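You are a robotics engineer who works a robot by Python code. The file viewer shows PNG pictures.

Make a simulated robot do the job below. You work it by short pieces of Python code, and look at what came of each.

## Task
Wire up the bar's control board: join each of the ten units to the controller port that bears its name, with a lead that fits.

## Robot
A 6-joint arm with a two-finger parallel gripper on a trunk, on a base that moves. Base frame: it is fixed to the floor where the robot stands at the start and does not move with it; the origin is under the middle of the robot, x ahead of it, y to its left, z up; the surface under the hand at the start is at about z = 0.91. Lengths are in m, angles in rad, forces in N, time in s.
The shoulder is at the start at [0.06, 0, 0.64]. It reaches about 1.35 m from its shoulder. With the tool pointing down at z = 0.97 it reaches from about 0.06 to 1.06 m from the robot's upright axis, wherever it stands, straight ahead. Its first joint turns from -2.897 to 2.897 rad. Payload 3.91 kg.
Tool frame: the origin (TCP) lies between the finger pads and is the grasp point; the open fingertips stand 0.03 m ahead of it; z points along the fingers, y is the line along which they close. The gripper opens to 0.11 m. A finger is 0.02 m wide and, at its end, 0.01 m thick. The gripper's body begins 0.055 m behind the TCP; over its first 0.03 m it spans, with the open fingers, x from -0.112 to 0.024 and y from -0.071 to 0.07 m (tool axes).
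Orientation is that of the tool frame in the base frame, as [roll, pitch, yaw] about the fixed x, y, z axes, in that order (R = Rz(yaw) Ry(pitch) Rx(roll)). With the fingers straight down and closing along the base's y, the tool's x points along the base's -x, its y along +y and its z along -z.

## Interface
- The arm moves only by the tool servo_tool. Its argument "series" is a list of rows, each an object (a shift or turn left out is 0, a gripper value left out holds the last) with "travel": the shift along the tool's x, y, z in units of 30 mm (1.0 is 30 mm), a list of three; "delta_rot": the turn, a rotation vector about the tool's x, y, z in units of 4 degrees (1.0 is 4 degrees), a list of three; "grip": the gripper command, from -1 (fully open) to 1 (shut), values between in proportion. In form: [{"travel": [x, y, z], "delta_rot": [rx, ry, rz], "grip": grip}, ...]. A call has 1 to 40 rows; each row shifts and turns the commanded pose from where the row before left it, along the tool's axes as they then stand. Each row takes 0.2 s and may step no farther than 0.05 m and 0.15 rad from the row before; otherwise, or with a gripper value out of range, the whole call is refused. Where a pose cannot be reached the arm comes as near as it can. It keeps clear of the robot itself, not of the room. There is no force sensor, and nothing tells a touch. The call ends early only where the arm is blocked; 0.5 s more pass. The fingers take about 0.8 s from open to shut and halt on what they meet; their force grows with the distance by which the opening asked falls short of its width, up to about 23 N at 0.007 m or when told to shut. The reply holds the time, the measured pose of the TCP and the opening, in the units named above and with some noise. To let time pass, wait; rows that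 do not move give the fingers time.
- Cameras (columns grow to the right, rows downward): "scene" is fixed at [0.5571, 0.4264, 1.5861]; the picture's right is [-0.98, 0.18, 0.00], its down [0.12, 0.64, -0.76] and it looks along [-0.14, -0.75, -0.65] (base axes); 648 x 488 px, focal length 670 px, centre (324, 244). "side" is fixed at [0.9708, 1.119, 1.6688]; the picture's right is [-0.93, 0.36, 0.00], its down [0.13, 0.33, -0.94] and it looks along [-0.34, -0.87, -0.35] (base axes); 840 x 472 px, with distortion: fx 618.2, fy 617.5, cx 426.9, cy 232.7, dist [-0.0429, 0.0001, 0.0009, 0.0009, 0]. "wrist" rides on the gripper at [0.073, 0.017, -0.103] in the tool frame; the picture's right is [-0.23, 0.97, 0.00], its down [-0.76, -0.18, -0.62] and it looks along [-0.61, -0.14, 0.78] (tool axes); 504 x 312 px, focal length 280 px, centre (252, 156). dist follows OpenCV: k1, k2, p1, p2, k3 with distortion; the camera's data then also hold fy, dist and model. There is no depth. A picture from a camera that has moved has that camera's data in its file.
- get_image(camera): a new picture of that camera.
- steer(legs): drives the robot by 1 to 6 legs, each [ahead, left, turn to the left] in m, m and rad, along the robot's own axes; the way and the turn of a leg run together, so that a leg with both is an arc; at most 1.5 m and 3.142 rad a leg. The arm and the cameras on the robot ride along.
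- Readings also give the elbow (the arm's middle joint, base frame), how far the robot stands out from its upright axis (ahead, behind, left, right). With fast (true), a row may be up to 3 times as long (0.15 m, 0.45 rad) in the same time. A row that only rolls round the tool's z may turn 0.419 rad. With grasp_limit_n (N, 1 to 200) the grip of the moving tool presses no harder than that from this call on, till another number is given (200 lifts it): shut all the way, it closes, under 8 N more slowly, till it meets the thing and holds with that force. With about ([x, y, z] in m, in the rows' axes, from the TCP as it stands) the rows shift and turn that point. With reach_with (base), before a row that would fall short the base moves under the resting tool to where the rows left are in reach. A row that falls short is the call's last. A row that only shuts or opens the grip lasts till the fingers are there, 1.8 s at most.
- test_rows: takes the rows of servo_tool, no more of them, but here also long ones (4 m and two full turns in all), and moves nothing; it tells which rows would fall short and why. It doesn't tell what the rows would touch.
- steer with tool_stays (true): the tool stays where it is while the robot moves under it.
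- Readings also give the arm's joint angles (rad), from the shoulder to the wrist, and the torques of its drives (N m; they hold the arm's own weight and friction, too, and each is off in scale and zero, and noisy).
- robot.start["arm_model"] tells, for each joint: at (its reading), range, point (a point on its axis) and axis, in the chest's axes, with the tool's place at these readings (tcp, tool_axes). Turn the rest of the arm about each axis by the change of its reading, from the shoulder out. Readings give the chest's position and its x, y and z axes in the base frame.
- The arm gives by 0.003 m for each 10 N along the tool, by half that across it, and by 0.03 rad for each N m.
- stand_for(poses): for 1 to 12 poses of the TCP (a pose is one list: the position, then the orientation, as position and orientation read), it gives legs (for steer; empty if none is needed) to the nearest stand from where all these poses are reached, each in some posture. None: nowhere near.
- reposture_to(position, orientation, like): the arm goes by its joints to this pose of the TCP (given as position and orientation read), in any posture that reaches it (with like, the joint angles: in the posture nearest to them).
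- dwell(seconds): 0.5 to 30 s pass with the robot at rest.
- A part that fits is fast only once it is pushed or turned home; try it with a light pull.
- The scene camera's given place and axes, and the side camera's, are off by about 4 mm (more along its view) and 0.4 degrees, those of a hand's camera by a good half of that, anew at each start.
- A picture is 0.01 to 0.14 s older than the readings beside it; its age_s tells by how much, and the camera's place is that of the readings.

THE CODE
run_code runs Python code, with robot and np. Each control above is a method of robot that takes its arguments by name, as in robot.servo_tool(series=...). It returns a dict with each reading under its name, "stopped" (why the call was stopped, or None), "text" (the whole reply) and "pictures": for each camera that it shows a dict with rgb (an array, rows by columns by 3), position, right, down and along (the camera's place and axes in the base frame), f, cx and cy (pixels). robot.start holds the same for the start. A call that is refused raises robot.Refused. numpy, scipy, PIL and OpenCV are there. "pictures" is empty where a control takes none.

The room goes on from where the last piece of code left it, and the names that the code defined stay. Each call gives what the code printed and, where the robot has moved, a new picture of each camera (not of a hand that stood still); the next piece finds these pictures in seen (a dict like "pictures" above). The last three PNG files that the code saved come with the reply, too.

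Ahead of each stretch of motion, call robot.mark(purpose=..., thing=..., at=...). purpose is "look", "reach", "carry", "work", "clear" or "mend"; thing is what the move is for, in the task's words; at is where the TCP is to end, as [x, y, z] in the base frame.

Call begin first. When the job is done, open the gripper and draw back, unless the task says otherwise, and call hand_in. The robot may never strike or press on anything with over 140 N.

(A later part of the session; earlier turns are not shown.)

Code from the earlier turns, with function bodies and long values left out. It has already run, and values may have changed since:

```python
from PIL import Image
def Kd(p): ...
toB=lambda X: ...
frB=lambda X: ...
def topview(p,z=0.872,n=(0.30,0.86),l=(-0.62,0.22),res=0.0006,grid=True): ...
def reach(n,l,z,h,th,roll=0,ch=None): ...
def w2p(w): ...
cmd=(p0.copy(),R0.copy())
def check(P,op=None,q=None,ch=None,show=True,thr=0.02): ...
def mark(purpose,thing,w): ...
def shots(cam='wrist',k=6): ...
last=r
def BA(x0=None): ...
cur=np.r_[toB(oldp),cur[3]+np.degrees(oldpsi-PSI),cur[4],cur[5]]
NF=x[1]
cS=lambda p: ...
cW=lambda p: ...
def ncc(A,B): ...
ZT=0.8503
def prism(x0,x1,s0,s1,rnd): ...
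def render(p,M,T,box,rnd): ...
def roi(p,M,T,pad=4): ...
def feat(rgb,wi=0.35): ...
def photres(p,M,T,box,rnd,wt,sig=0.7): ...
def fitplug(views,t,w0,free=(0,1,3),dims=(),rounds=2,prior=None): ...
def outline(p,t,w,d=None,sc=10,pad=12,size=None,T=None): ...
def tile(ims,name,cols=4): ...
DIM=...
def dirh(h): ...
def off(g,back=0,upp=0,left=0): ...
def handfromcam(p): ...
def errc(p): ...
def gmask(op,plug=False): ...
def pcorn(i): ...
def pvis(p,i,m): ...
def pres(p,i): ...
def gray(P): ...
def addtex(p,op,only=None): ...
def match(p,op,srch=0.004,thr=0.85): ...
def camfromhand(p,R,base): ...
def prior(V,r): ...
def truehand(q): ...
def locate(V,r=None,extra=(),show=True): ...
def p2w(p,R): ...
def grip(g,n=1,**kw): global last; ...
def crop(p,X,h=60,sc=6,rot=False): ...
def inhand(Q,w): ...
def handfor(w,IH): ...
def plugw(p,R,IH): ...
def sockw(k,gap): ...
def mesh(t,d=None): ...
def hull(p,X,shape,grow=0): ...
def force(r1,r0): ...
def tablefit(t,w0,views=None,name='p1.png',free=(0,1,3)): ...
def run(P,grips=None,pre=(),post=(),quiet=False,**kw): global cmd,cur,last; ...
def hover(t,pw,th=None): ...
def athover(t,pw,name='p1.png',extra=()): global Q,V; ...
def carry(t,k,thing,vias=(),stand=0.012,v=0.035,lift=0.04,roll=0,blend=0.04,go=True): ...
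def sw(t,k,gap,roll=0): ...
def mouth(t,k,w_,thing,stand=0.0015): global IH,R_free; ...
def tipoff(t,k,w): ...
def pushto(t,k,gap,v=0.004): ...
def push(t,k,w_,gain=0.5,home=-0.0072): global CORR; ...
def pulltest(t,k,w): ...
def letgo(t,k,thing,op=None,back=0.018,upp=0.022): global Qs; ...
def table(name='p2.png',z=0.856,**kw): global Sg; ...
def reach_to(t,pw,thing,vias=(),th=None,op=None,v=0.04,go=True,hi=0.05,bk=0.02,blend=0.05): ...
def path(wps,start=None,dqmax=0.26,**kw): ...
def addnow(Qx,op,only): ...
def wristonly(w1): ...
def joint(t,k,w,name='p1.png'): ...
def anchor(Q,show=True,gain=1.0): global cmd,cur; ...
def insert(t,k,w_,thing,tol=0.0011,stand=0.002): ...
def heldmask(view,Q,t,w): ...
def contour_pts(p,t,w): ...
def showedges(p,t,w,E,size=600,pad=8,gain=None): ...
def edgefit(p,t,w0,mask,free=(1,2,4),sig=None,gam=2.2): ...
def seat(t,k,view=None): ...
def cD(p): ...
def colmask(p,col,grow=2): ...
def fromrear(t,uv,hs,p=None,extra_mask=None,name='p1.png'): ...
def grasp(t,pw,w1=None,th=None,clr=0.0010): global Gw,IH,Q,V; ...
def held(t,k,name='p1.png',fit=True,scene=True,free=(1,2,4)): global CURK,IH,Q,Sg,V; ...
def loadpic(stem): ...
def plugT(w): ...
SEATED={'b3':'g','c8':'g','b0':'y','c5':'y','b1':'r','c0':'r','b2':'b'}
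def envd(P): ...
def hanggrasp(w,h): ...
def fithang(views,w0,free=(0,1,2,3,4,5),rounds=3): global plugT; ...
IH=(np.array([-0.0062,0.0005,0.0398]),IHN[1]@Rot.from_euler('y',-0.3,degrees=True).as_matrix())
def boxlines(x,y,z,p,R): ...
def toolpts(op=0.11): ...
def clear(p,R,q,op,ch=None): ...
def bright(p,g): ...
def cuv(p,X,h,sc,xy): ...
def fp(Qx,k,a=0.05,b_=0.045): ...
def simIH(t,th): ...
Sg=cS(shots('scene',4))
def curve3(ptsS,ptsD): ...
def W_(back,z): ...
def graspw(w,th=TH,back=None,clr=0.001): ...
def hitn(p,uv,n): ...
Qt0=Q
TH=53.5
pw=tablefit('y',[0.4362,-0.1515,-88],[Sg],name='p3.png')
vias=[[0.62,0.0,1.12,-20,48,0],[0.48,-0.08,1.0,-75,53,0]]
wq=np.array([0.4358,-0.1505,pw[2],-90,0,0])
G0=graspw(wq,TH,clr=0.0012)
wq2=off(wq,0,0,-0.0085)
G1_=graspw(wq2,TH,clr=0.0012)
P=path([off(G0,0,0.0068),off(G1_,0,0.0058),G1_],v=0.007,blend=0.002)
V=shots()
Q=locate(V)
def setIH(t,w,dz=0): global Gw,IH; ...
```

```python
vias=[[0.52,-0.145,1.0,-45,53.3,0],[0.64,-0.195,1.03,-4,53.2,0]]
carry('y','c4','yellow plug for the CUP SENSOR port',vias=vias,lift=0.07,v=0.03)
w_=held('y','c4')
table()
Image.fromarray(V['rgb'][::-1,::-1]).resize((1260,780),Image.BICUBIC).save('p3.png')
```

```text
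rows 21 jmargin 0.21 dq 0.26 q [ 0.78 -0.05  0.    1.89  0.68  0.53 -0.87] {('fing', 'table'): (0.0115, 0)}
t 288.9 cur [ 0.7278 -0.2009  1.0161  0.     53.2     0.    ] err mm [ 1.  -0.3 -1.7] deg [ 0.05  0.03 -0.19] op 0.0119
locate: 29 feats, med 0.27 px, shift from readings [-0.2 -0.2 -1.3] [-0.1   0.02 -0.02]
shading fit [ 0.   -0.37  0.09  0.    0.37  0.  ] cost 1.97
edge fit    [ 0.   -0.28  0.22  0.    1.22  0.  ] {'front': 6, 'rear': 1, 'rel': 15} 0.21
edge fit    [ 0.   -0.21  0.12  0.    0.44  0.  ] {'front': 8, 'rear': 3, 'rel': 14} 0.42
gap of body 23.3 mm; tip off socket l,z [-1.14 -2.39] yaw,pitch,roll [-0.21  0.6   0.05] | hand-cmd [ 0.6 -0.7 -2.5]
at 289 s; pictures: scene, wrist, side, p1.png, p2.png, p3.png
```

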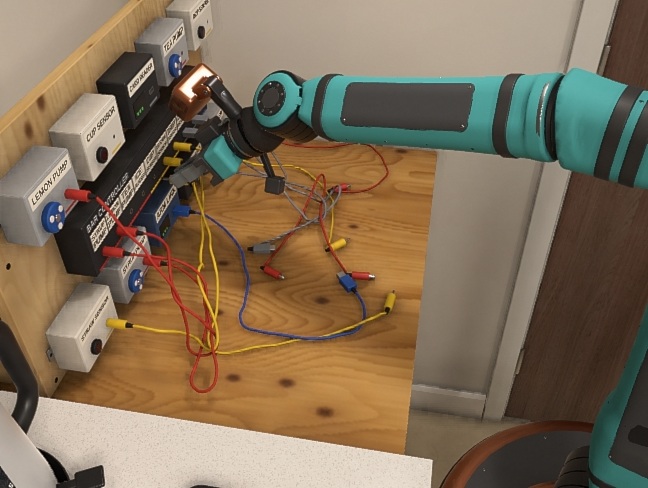

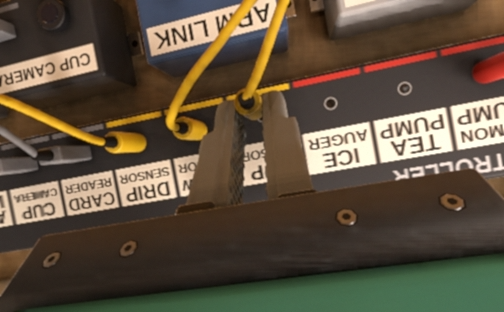

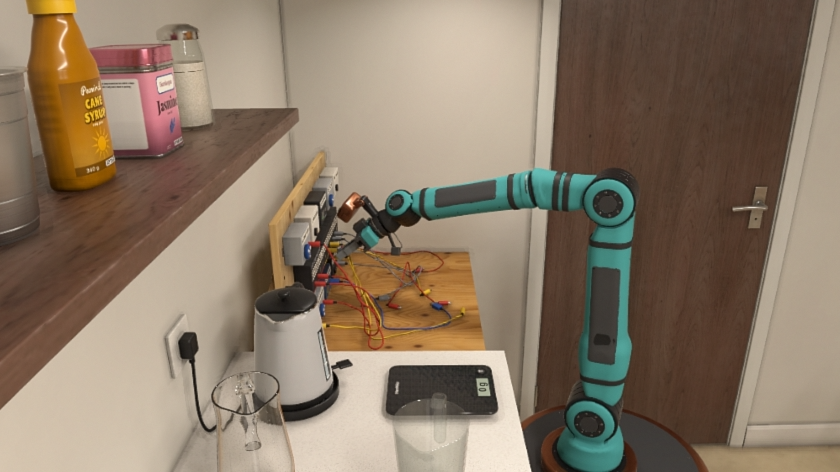

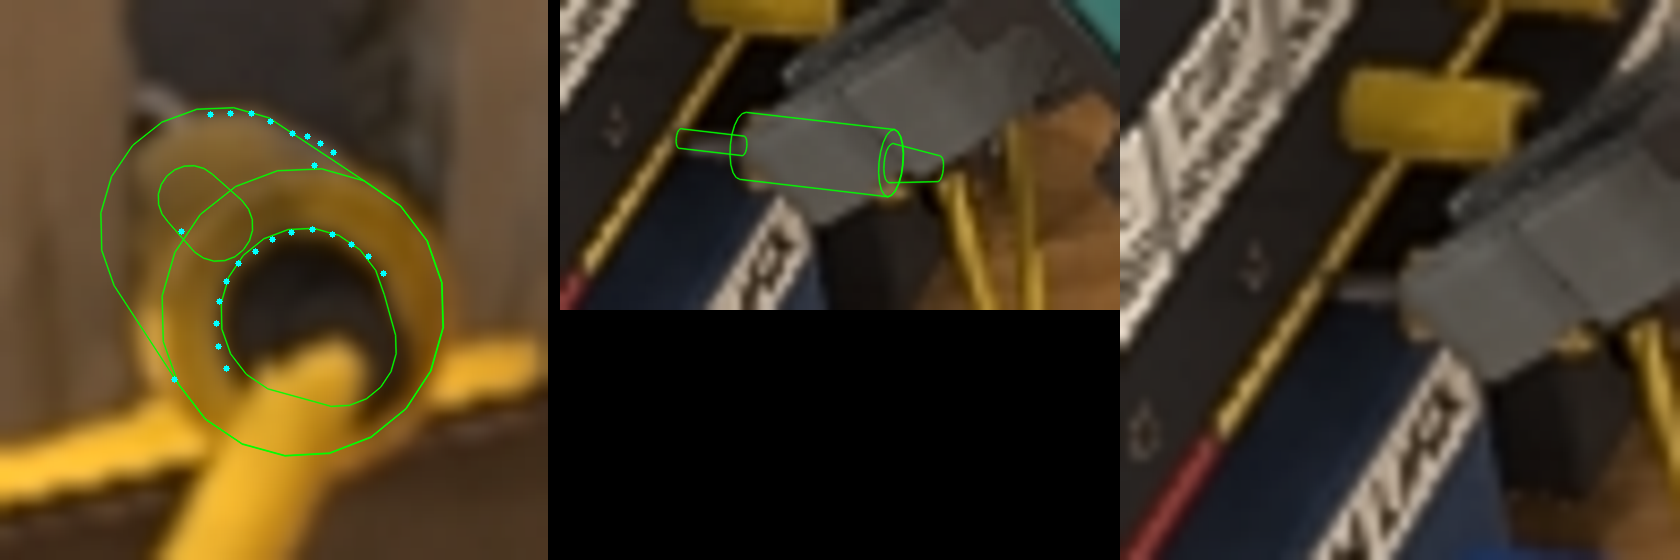

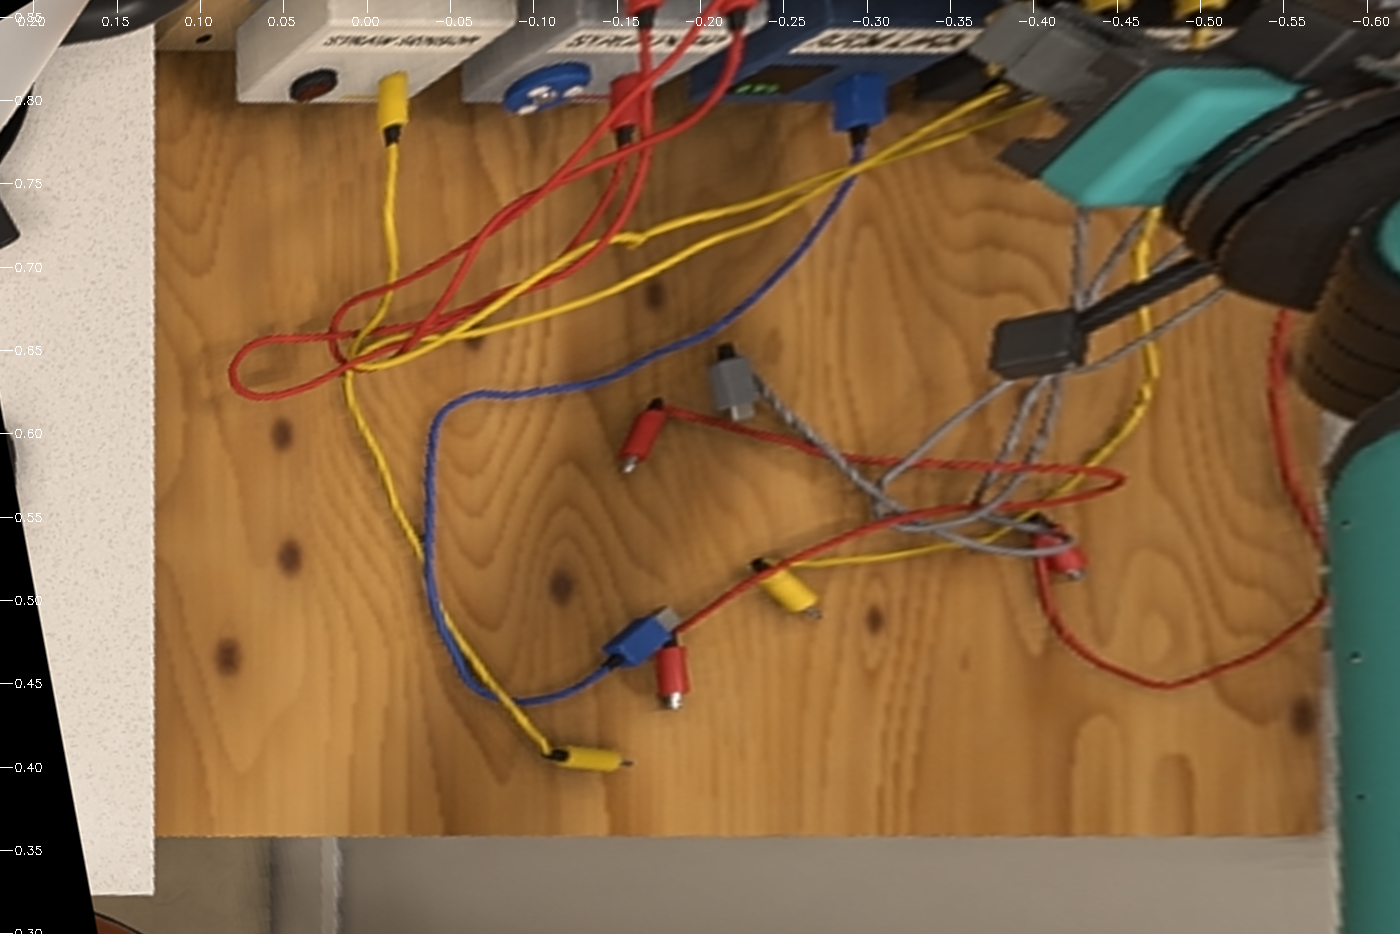

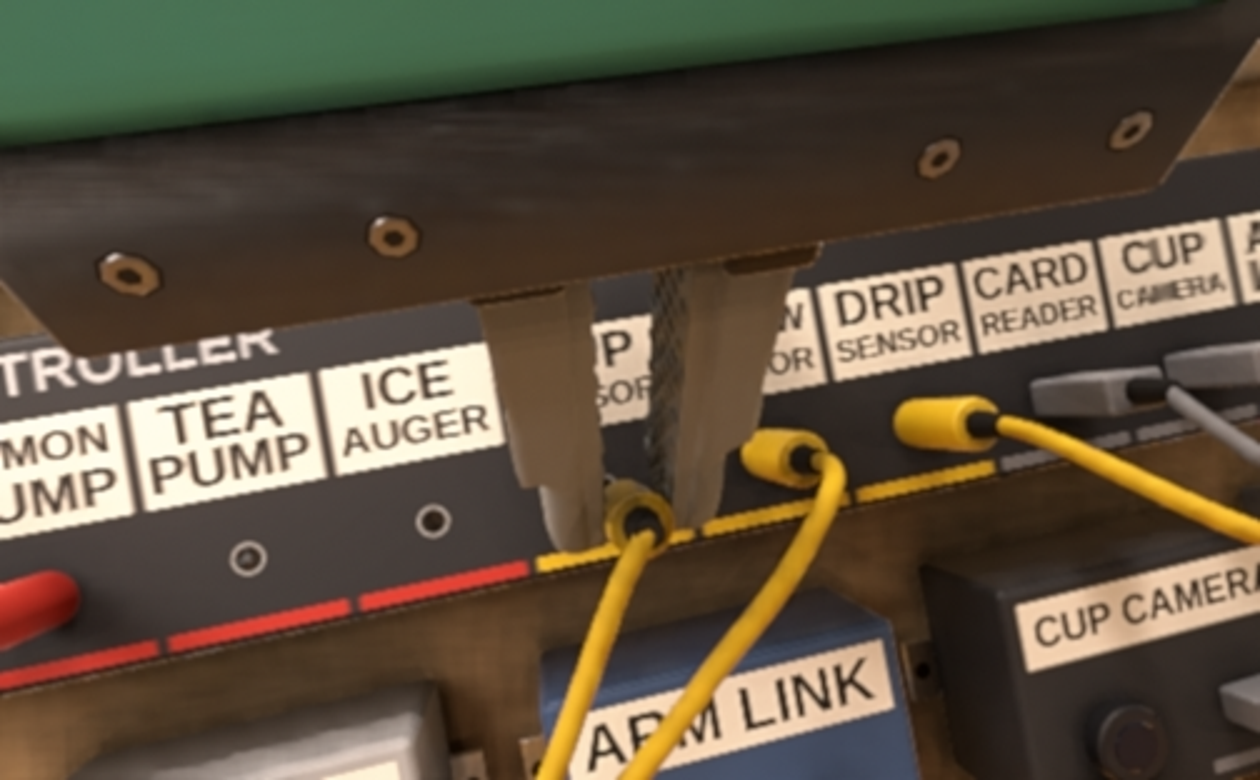

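```python
w_[2]-=0.00035;w_[4]-=0.5
w_=insert('y','c4',w_,'yellow plug into the CUP SENSOR port')
```

```text
rows 4 jmargin 0.68 dq 0.01 q [ 0.77 -0.04  0.    1.87  0.68  0.52 -0.86] {}
t 290.1 cur [ 0.7377 -0.2006  1.0165  0.     53.2589 -0.    ] err mm [-1.9 -1.1  0.2] deg [0.09 0.03 0.26] op 0.0119
locate: 25 feats, med 0.34 px, shift from readings [ 0.7 -0.1 -0.6] [-0.03  0.02  0.05]
gap of body 14.7 mm; tip off socket l,z [-0.87  0.03] yaw,pitch,roll [ 0.32 -0.01  0.11] | hand-cmd [-0.6 -1.2  0. ]
  pushed to 0.0055000000000000005 force [ 3.7 -0.1  1.1]
locate: 21 feats, med 0.33 px, shift from readings [ 0.1 -0.1 -0.7] [-0.11  0.01  0.02]
gap of body 7.1 mm; tip off socket l,z [0.02 0.18] yaw,pitch,roll [ 0.42 -0.21  0.19] | hand-cmd [-1.5 -0.8  0.4]
  pushed to -0.0072 force [10.7 -0.9  1.4]
locate: 19 feats, med 0.25 px, shift from readings [-0.1 -0.2 -0.9] [-0.08 -0.03  0.03]
gap of body -2.6 mm; tip off socket l,z [0.06 0.06] yaw,pitch,roll [ 0.4  -0.39  0.23] | hand-cmd [-4.5 -0.8  0.4]
at 293 s; pictures: scene, wrist, side, p1.png
```

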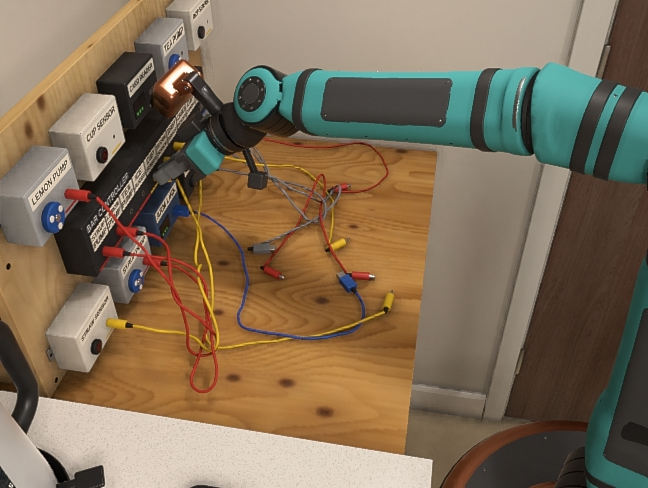

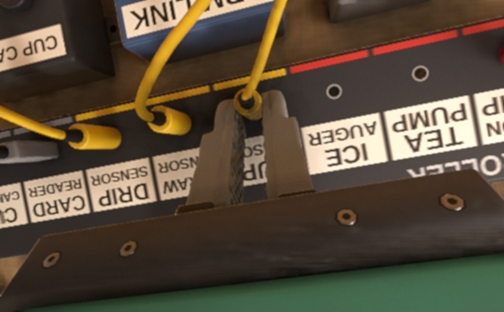

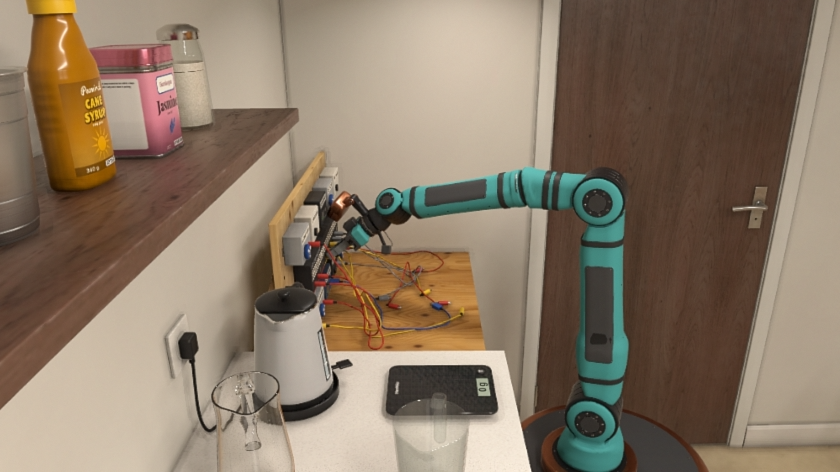

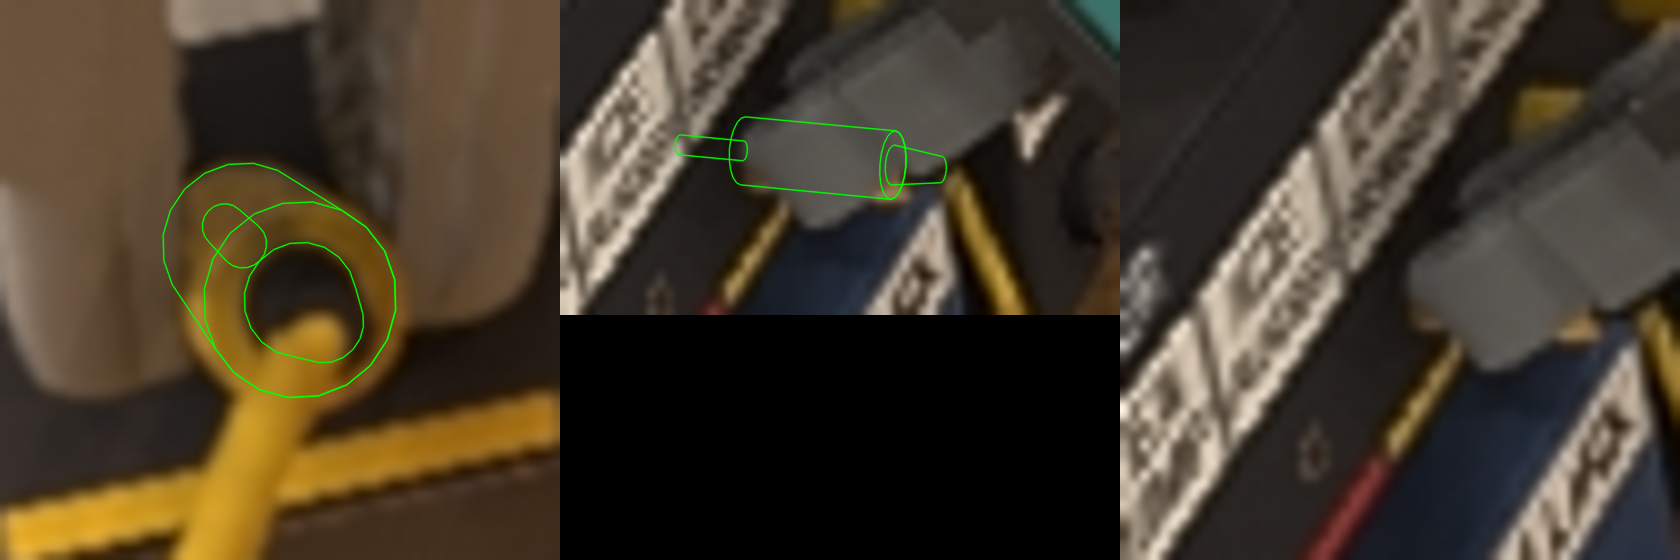

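```python
g0=NF-w_[0];w_=pushto('y','c4',-0.0096);print('moved in by %.2f mm'%((g0-(NF-w_[0]))*1e3))
if abs(g0-(NF-w_[0]))<0.0007 and pulltest('y','c4',w_):
    letgo('y','c4','yellow plug in the CUP SENSOR port',op=0.0225,back=0.03,upp=0.024);SEATED['c4']='y';CURK=None
table();Dg=cD(shots('side',4))
X0=[0.50,-0.12,0.87]
tile([crop(Sg,frB(X0),100,4),crop(Dg,frB(X0),57,7)],'p3.png',2)
```

```text
pushed to -0.0096 force [19.7 -2.   2.7]
locate: 19 feats, med 0.25 px, shift from readings [ 0.3 -0.7 -0.6] [-0.14 -0.08  0.11]
gap of body -2.6 mm; tip off socket l,z [0.04 0.02] yaw,pitch,roll [ 0.43 -0.73  0.23] | hand-cmd [-6.8 -0.8  0.6]
moved in by 0.02 mm
  pull: force [-2.7 -2.2 -0.5]
locate: 20 feats, med 0.22 px, shift from readings [ 0.1 -0.3 -1.5] [-0.06 -0.05  0.05]
gap of body -2.6 mm; tip off socket l,z [-0.    0.06] yaw,pitch,roll [0.41 0.01 0.2 ] | hand-cmd [ 1.5 -0.4  0.1]
  came out by -0.02 mm
locate: 23 feats, med 0.30 px, shift from readings [-0.6 -0.1 -1.1] [-0.13 -0.01  0.05]
seated plug off [ 0.   -0.1   0.74 -0.4   1.73  0.  ] cost 7.50
at 296 s; pictures: scene, wrist, side, p1.png, p2.png, p3.png
```

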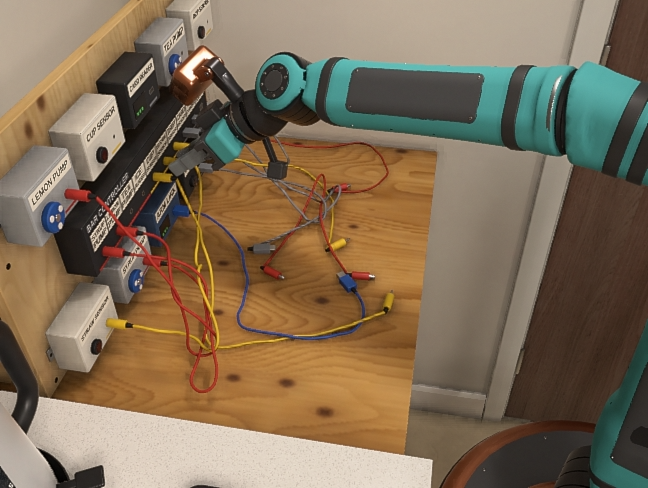

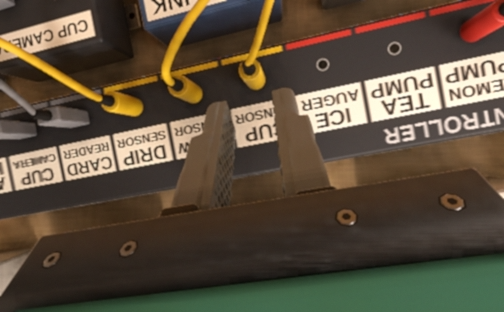

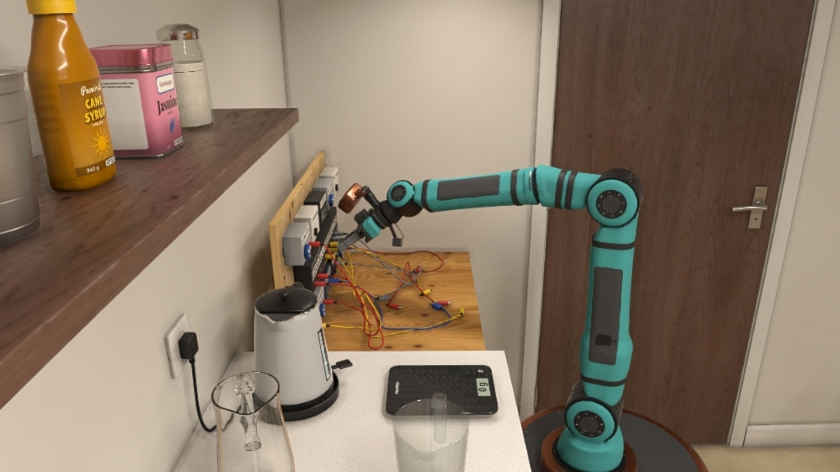

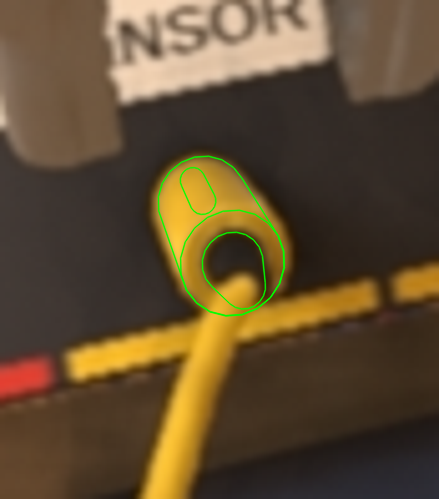

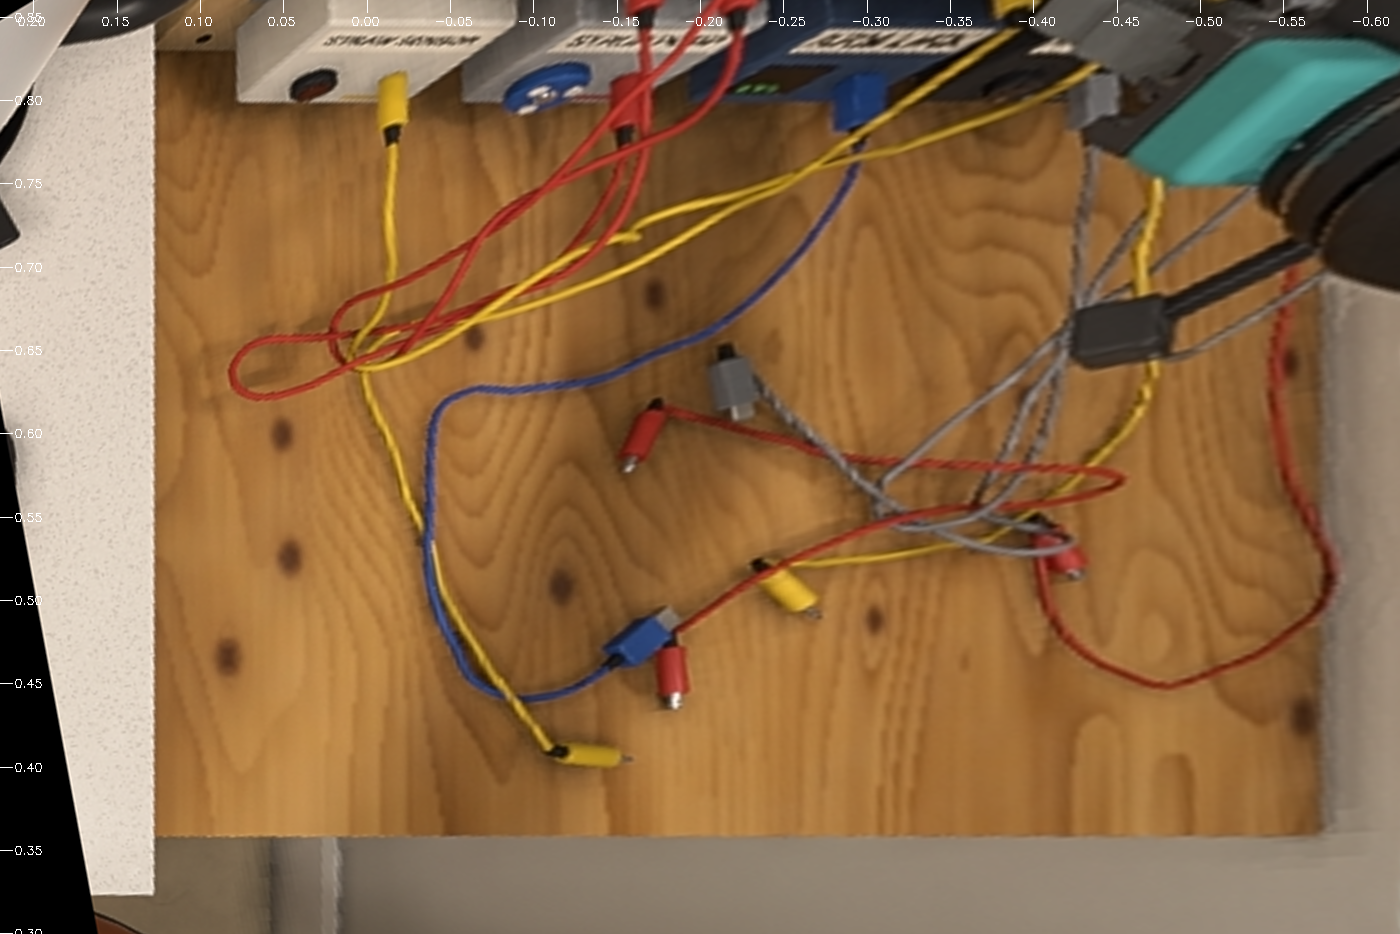

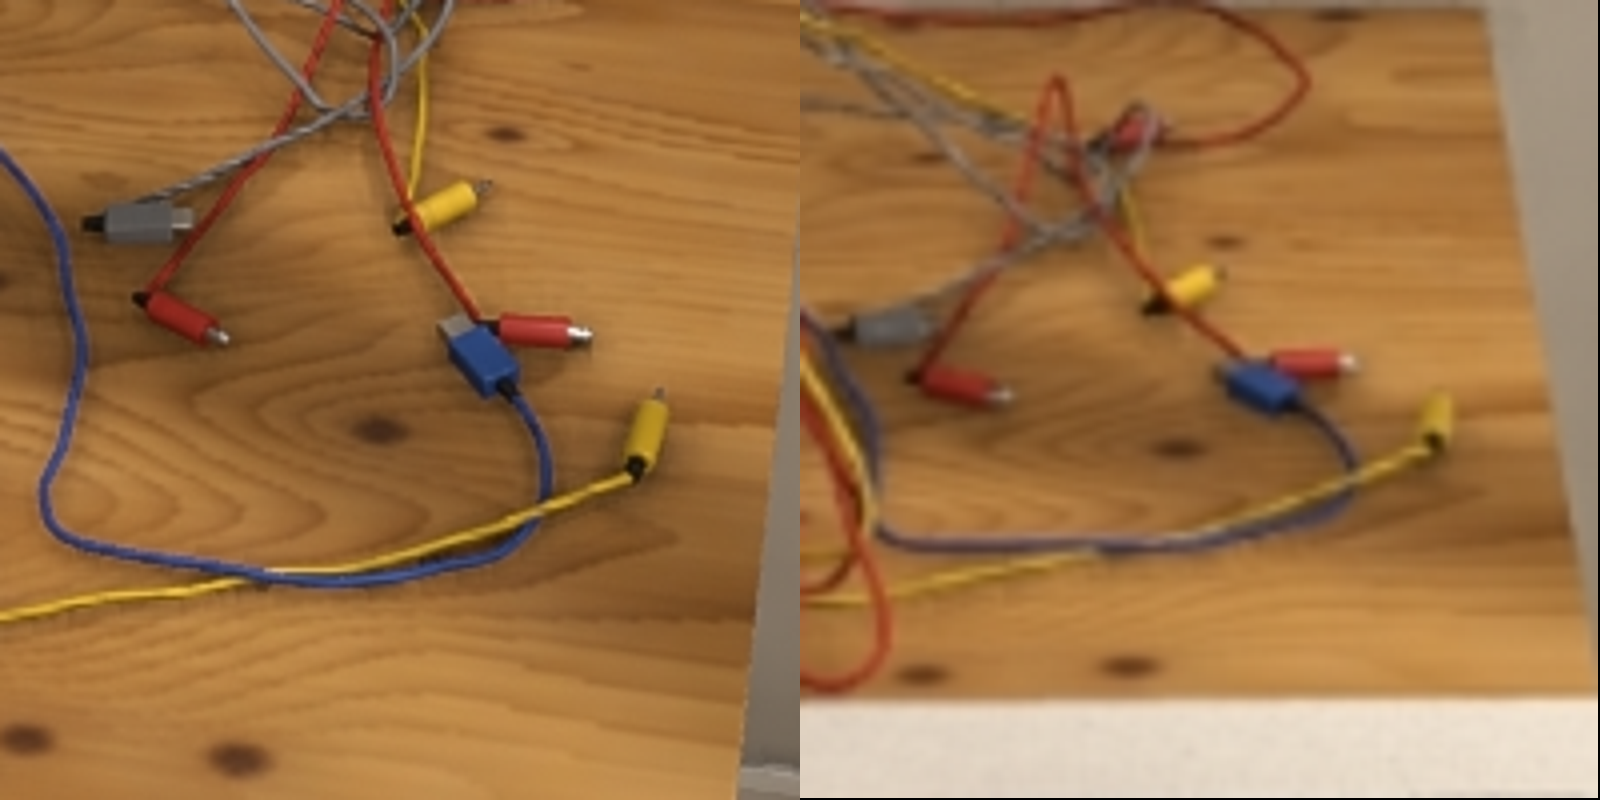

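```python
X0=[0.60,-0.24,0.86]
Image.fromarray(crop(Sg,frB(X0),50,10)).save('p1.png')
Image.fromarray(crop(Dg,frB(X0),32,16)).save('p2.png')
pg=tablefit('g',[0.615,-0.219,186],[Sg,Dg],name='p3.png')
for h,th in[(90,45),(100,45),(-180,53.5),(-200,25)]:
    print(h,th,reach(0.555,-0.125,0.88,h,th) if h>0 else reach(0.48,-0.183,0.877,h,th))
```

```text
plug g [  0.6166  -0.2233   0.8548 192.7532   0.       0.    ] cost 2.06
90 45 (array([ 0.8931,  0.0389,  0.    ,  2.0004,  0.6565,  1.5679, -2.2598]), np.float64(1.8564422553416221e-10))
100 45 (array([ 0.8689,  0.0724,  0.    ,  1.9617,  0.5849,  1.6505, -2.3659]), np.float64(2.567080437110292e-10))
-180 53.5 (array([ 0.6993,  0.1294,  0.    ,  1.9445, -0.2884,  1.9598,  2.8282]), np.float64(2.3225550063315026e-08))
-200 25 (array([ 0.7983, -0.0176,  0.    ,  1.9895, -0.0361,  1.6049,  3.0663]), np.float64(3.483550161556509e-08))
at 296 s; pictures: p1.png, p2.png, p3.png
```

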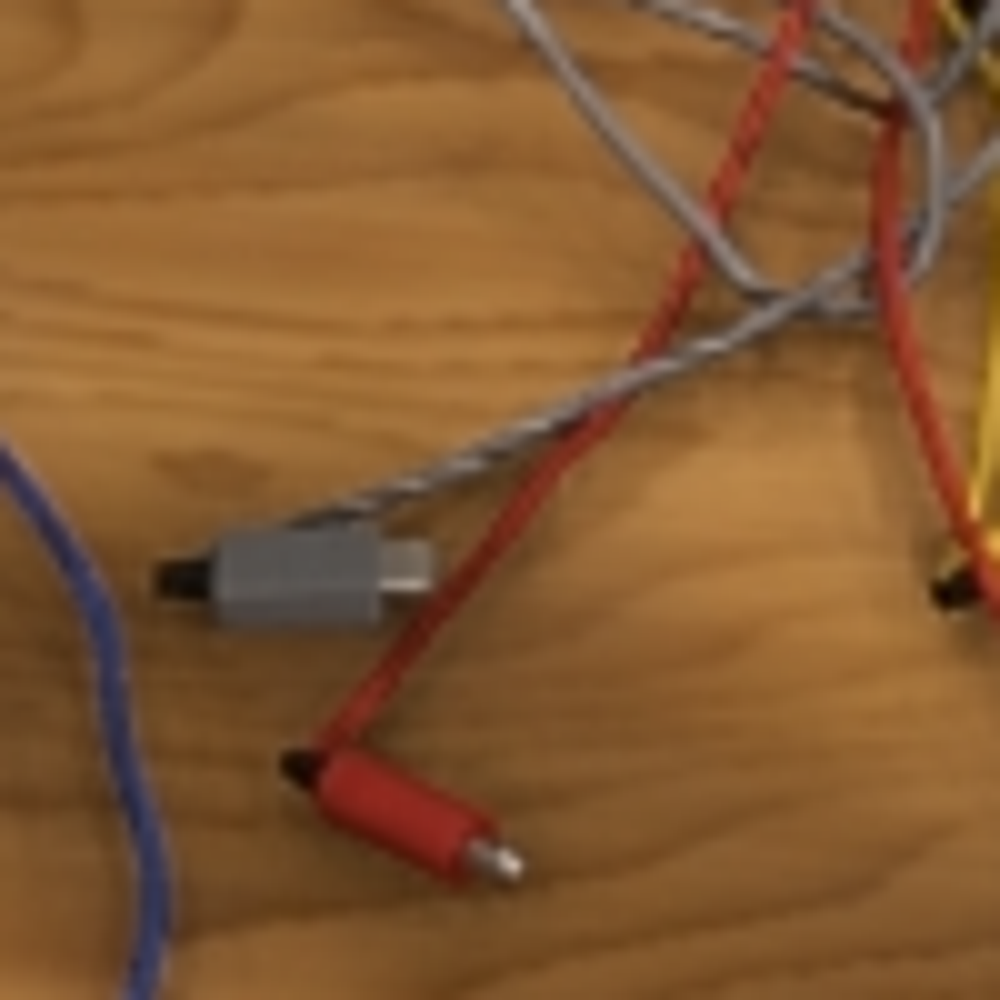

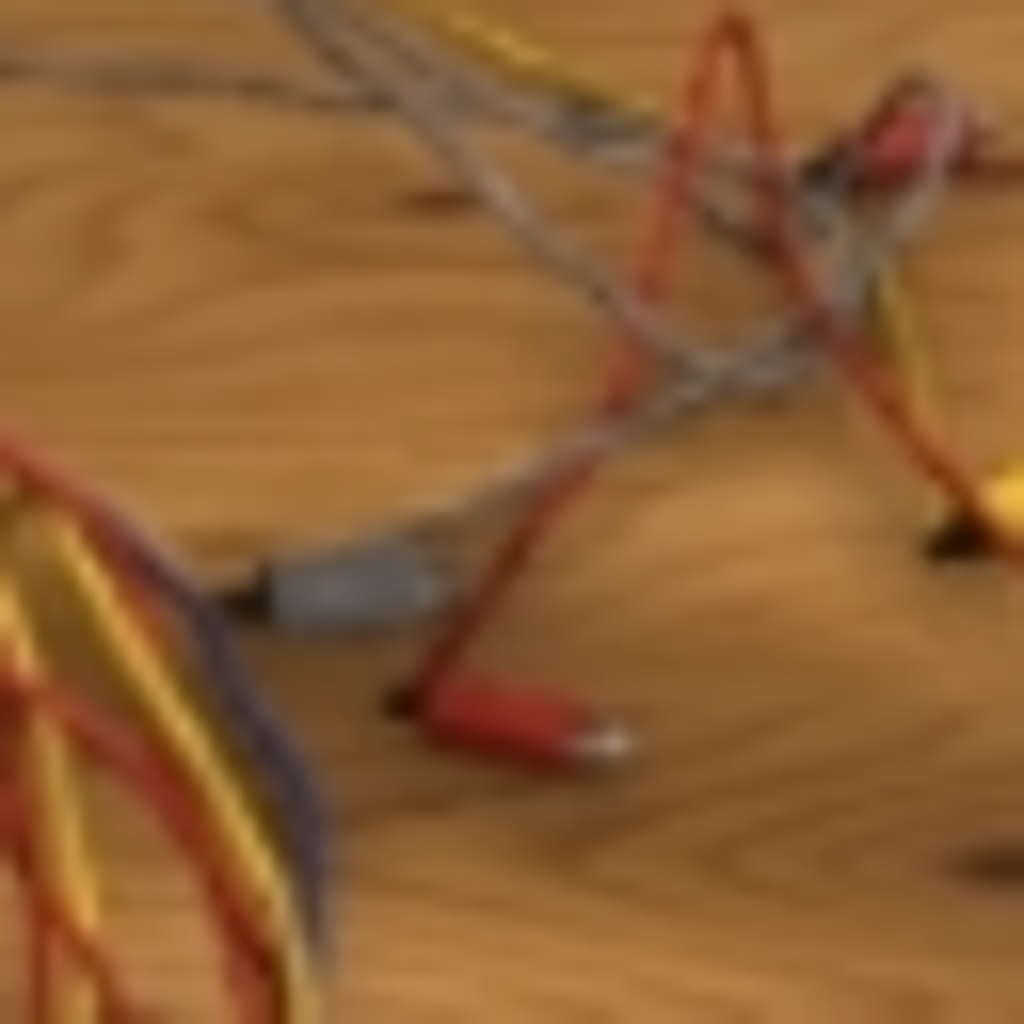

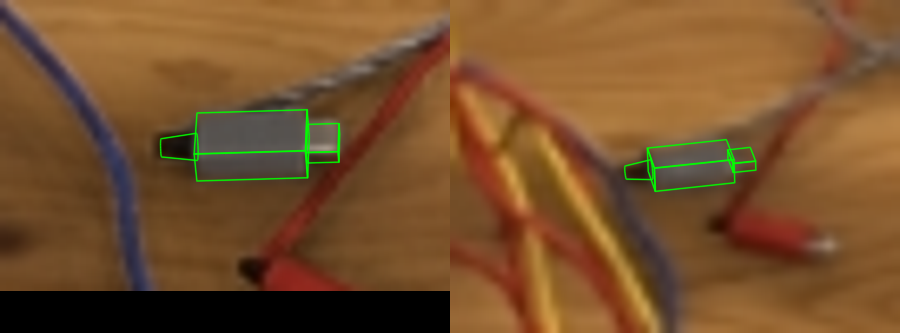

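```python
def topgrip(w,h,th,mid=0.018,clr=0.004):
    t=np.radians(th);p=np.array(w[:3])-dirh(w[3])*mid-dirh(h)*0.03*np.sin(t);p[2]=ZT+clr+0.01*abs(np.sin(t))+0.03*np.cos(t)
    return np.r_[p,h,th,0]
pg=tablefit('g',pg,[Sg],name=None)*0.5+pg*0.5
GG=topgrip(pg,pg[3]-360,-8);print(GG)
P=path([[0.64,-0.205,1.06,-25,35,0],[0.59,-0.22,1.02,-130,0,0],off(GG,-0.025,0.07),off(GG,0,0.016)],v=0.04,blend=0.04);res=check(P,thr=0.03)
cz=[toB(toolpts(0.02)['cam']@w2p(w)[1].T+w2p(w)[0]) for w in P];print([np.r_[c[:,0].max(),c.mean(0)[1],c[:,2].min()].round(3).tolist() for c in cz[::2]])
bz=[toB(toolpts(0.02)['brown']@w2p(w)[1].T+w2p(w)[0]) for w in P];print([np.r_[c[:,0].max(),c.mean(0)[1],c[:,2].min()].round(3).tolist() for c in bz[::2]])
```

```text
plug g [  0.6165  -0.2231   0.8548 191.9286   0.       0.    ] cost 2.00
[   0.6301   -0.2202    0.8854 -167.6591   -8.        0.    ]
rows 29 jmargin 0.52 dq 0.24 q [0.79 0.03 0.   1.85 0.09 1.14 2.47] {('fing', 'table'): (0.02, 28), ('fing', 'plugc4'): (0.0247, 0)}
[[0.589, -0.176, 1.035], [0.568, -0.155, 1.059], [0.551, -0.133, 1.086], [0.563, -0.113, 1.095], [0.584, -0.099, 1.099], [0.607, -0.093, 1.103], [0.627, -0.095, 1.107], [0.645, -0.105, 1.11], [0.664, -0.122, 1.113], [0.678, -0.143, 1.115], [0.684, -0.167, 1.115], [0.693, -0.191, 1.098], [0.697, -0.214, 1.078], [0.706, -0.228, 1.039], [0.72, -0.225, 1.009]]
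[[0.738, -0.222, 1.122], [0.722, -0.222, 1.131], [0.7, -0.23, 1.138], [0.69, -0.239, 1.135], [0.681, -0.25, 1.128], [0.666, -0.262, 1.121], [0.646, -0.272, 1.113], [0.628, -0.28, 1.105], [0.607, -0.284, 1.096], [0.583, -0.284, 1.087], [0.56, -0.277, 1.074], [0.546, -0.263, 1.047], [0.537, -0.244, 1.018], [0.544, -0.225, 0.971], [0.557, -0.222, 0.941]]
at 296 s; pictures: none, as the robot has not moved
```

```python
mark('reach','grey plug for the CARD READER unit',GG);run(P)
V=shots();Q=locate(V);Q['mask']=gmask(last['opening'])
w1,_,c_=fitplug([Q],'g',pg,free=(0,1,3),rounds=2);print(w1-pg,c_,(toB(truehand(Q)[0]-cmd[0])*1e3).round(1))
tile([outline(Q,'g',w1,size=700,pad=45)[::-1,::-1]],'p1.png')
Image.fromarray(topview(Q,0.856,n=(0.58,0.68),l=(-0.28,-0.17),res=0.00015)).save('p2.png')
```

```text
t 302.5 cur [   0.6301   -0.2202    0.9014 -167.6591   -8.        0.    ] err mm [-1.1 -0.4  0.5] deg [0.1  0.23 0.34] op 0.0231
locate: no features
[-0.001   0.0005  0.     -1.4093  0.      0.    ] 2.439877925142656 [-1.   0.1 -0.3]
at 303 s; pictures: scene, wrist, side, p1.png, p2.png
```

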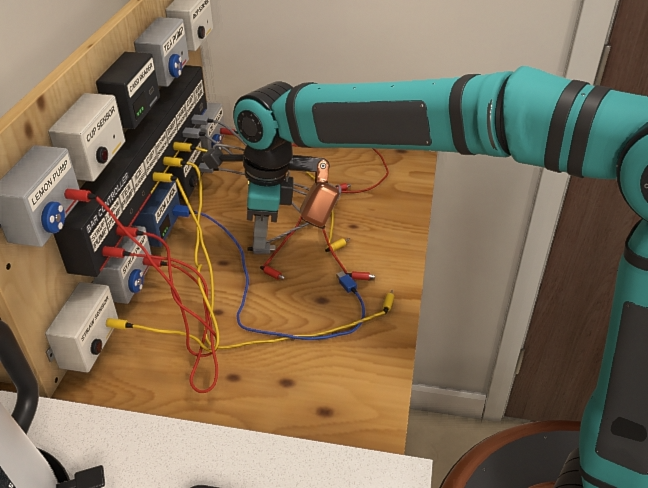

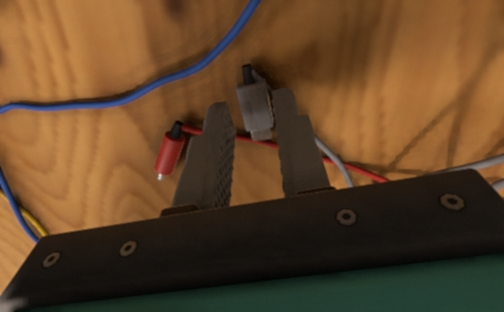

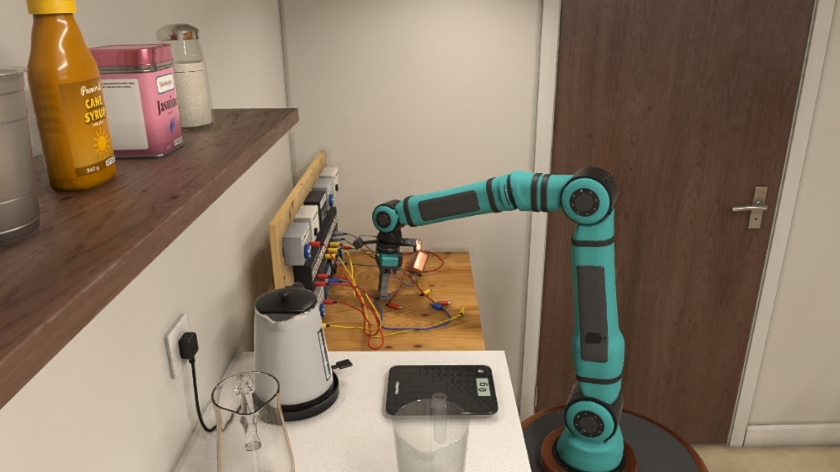

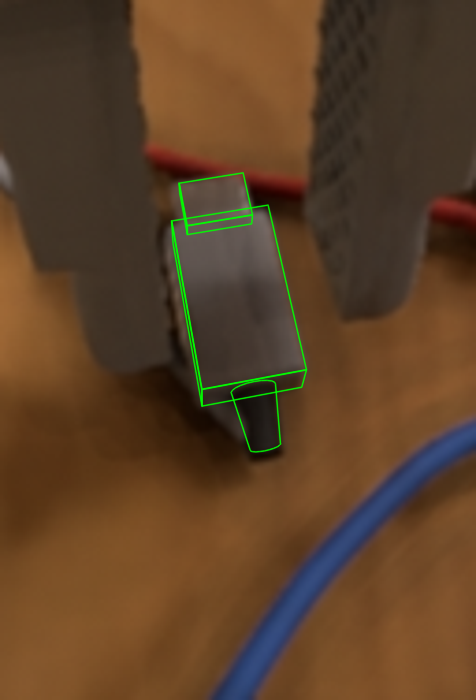

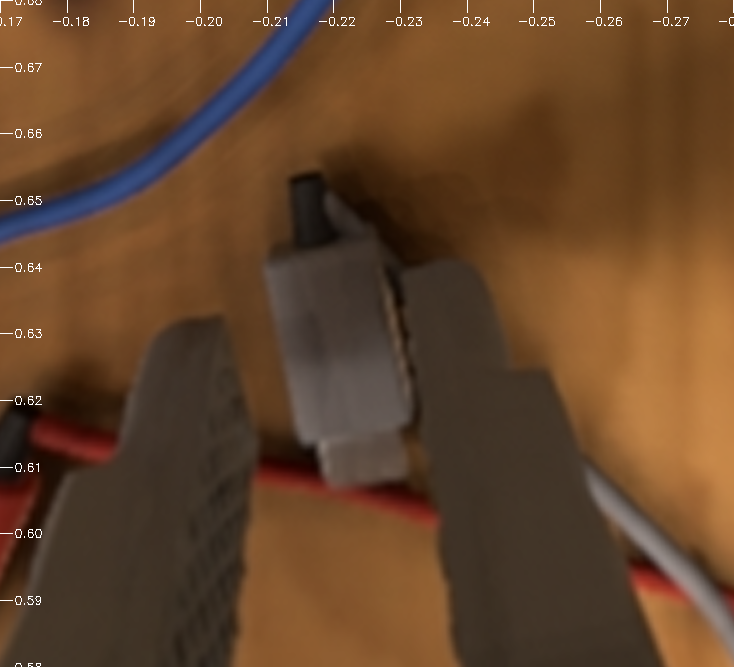

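```python
pg2=pg*0.4+w1*0.6;anchor(Q,False)
GG=topgrip(pg2,pg2[3]-360,-8,clr=0.0042)
run(path([GG],v=0.01),post=[{},{'grip':1.0}])
V=shots();Q=locate(V);Image.fromarray(crop(Q,frB(pg2[:3]),60,7,True)).save('p1.png')
assert abs(last['opening']-0.016)<0.0015
TG=np.array([0.5435,-0.113,pg[2],60,0,0]);GS=topgrip(TG,60,-8,clr=0.005)
mark('carry','grey plug for the CARD READER unit',GS)
P=path([off(GG,0,0.04),[0.585,-0.245,1.02,-160,-8,0]],v=0.025,blend=0.03);check(P);run(P)
Sg=cS(shots('scene',4));Dg=cD(shots('side',4));X0=[0.58,-0.27,0.94]
tile([crop(Sg,frB(X0),100,4),crop(Dg,frB(X0),57,7)],'p3.png',2)
V=shots();Image.fromarray(V['rgb'][::-1,::-1]).resize((1260,780),Image.BICUBIC).save('p2.png')
```

```text
t 304.2 cur [   0.6295   -0.2202    0.8856 -168.5047   -8.        0.    ] err mm [ 0.6 -1.8  0.6] deg [-0.13  0.19 -0.16] op 0.0159
locate: no features
rows 9 jmargin 0.52 dq 0.04 q [ 0.87 -0.04  0.    1.71  0.11  1.37  2.28] {('fing', 'table'): (0.0118, 0)}
t 306.5 cur [   0.585   -0.245    1.02  -160.      -8.       0.   ] err mm [ 1.3 -0.6  0.6] deg [ 0.27  0.01 -0.31] op 0.0159
at 307 s; pictures: scene, wrist, side, p1.png, p3.png, p2.png
```

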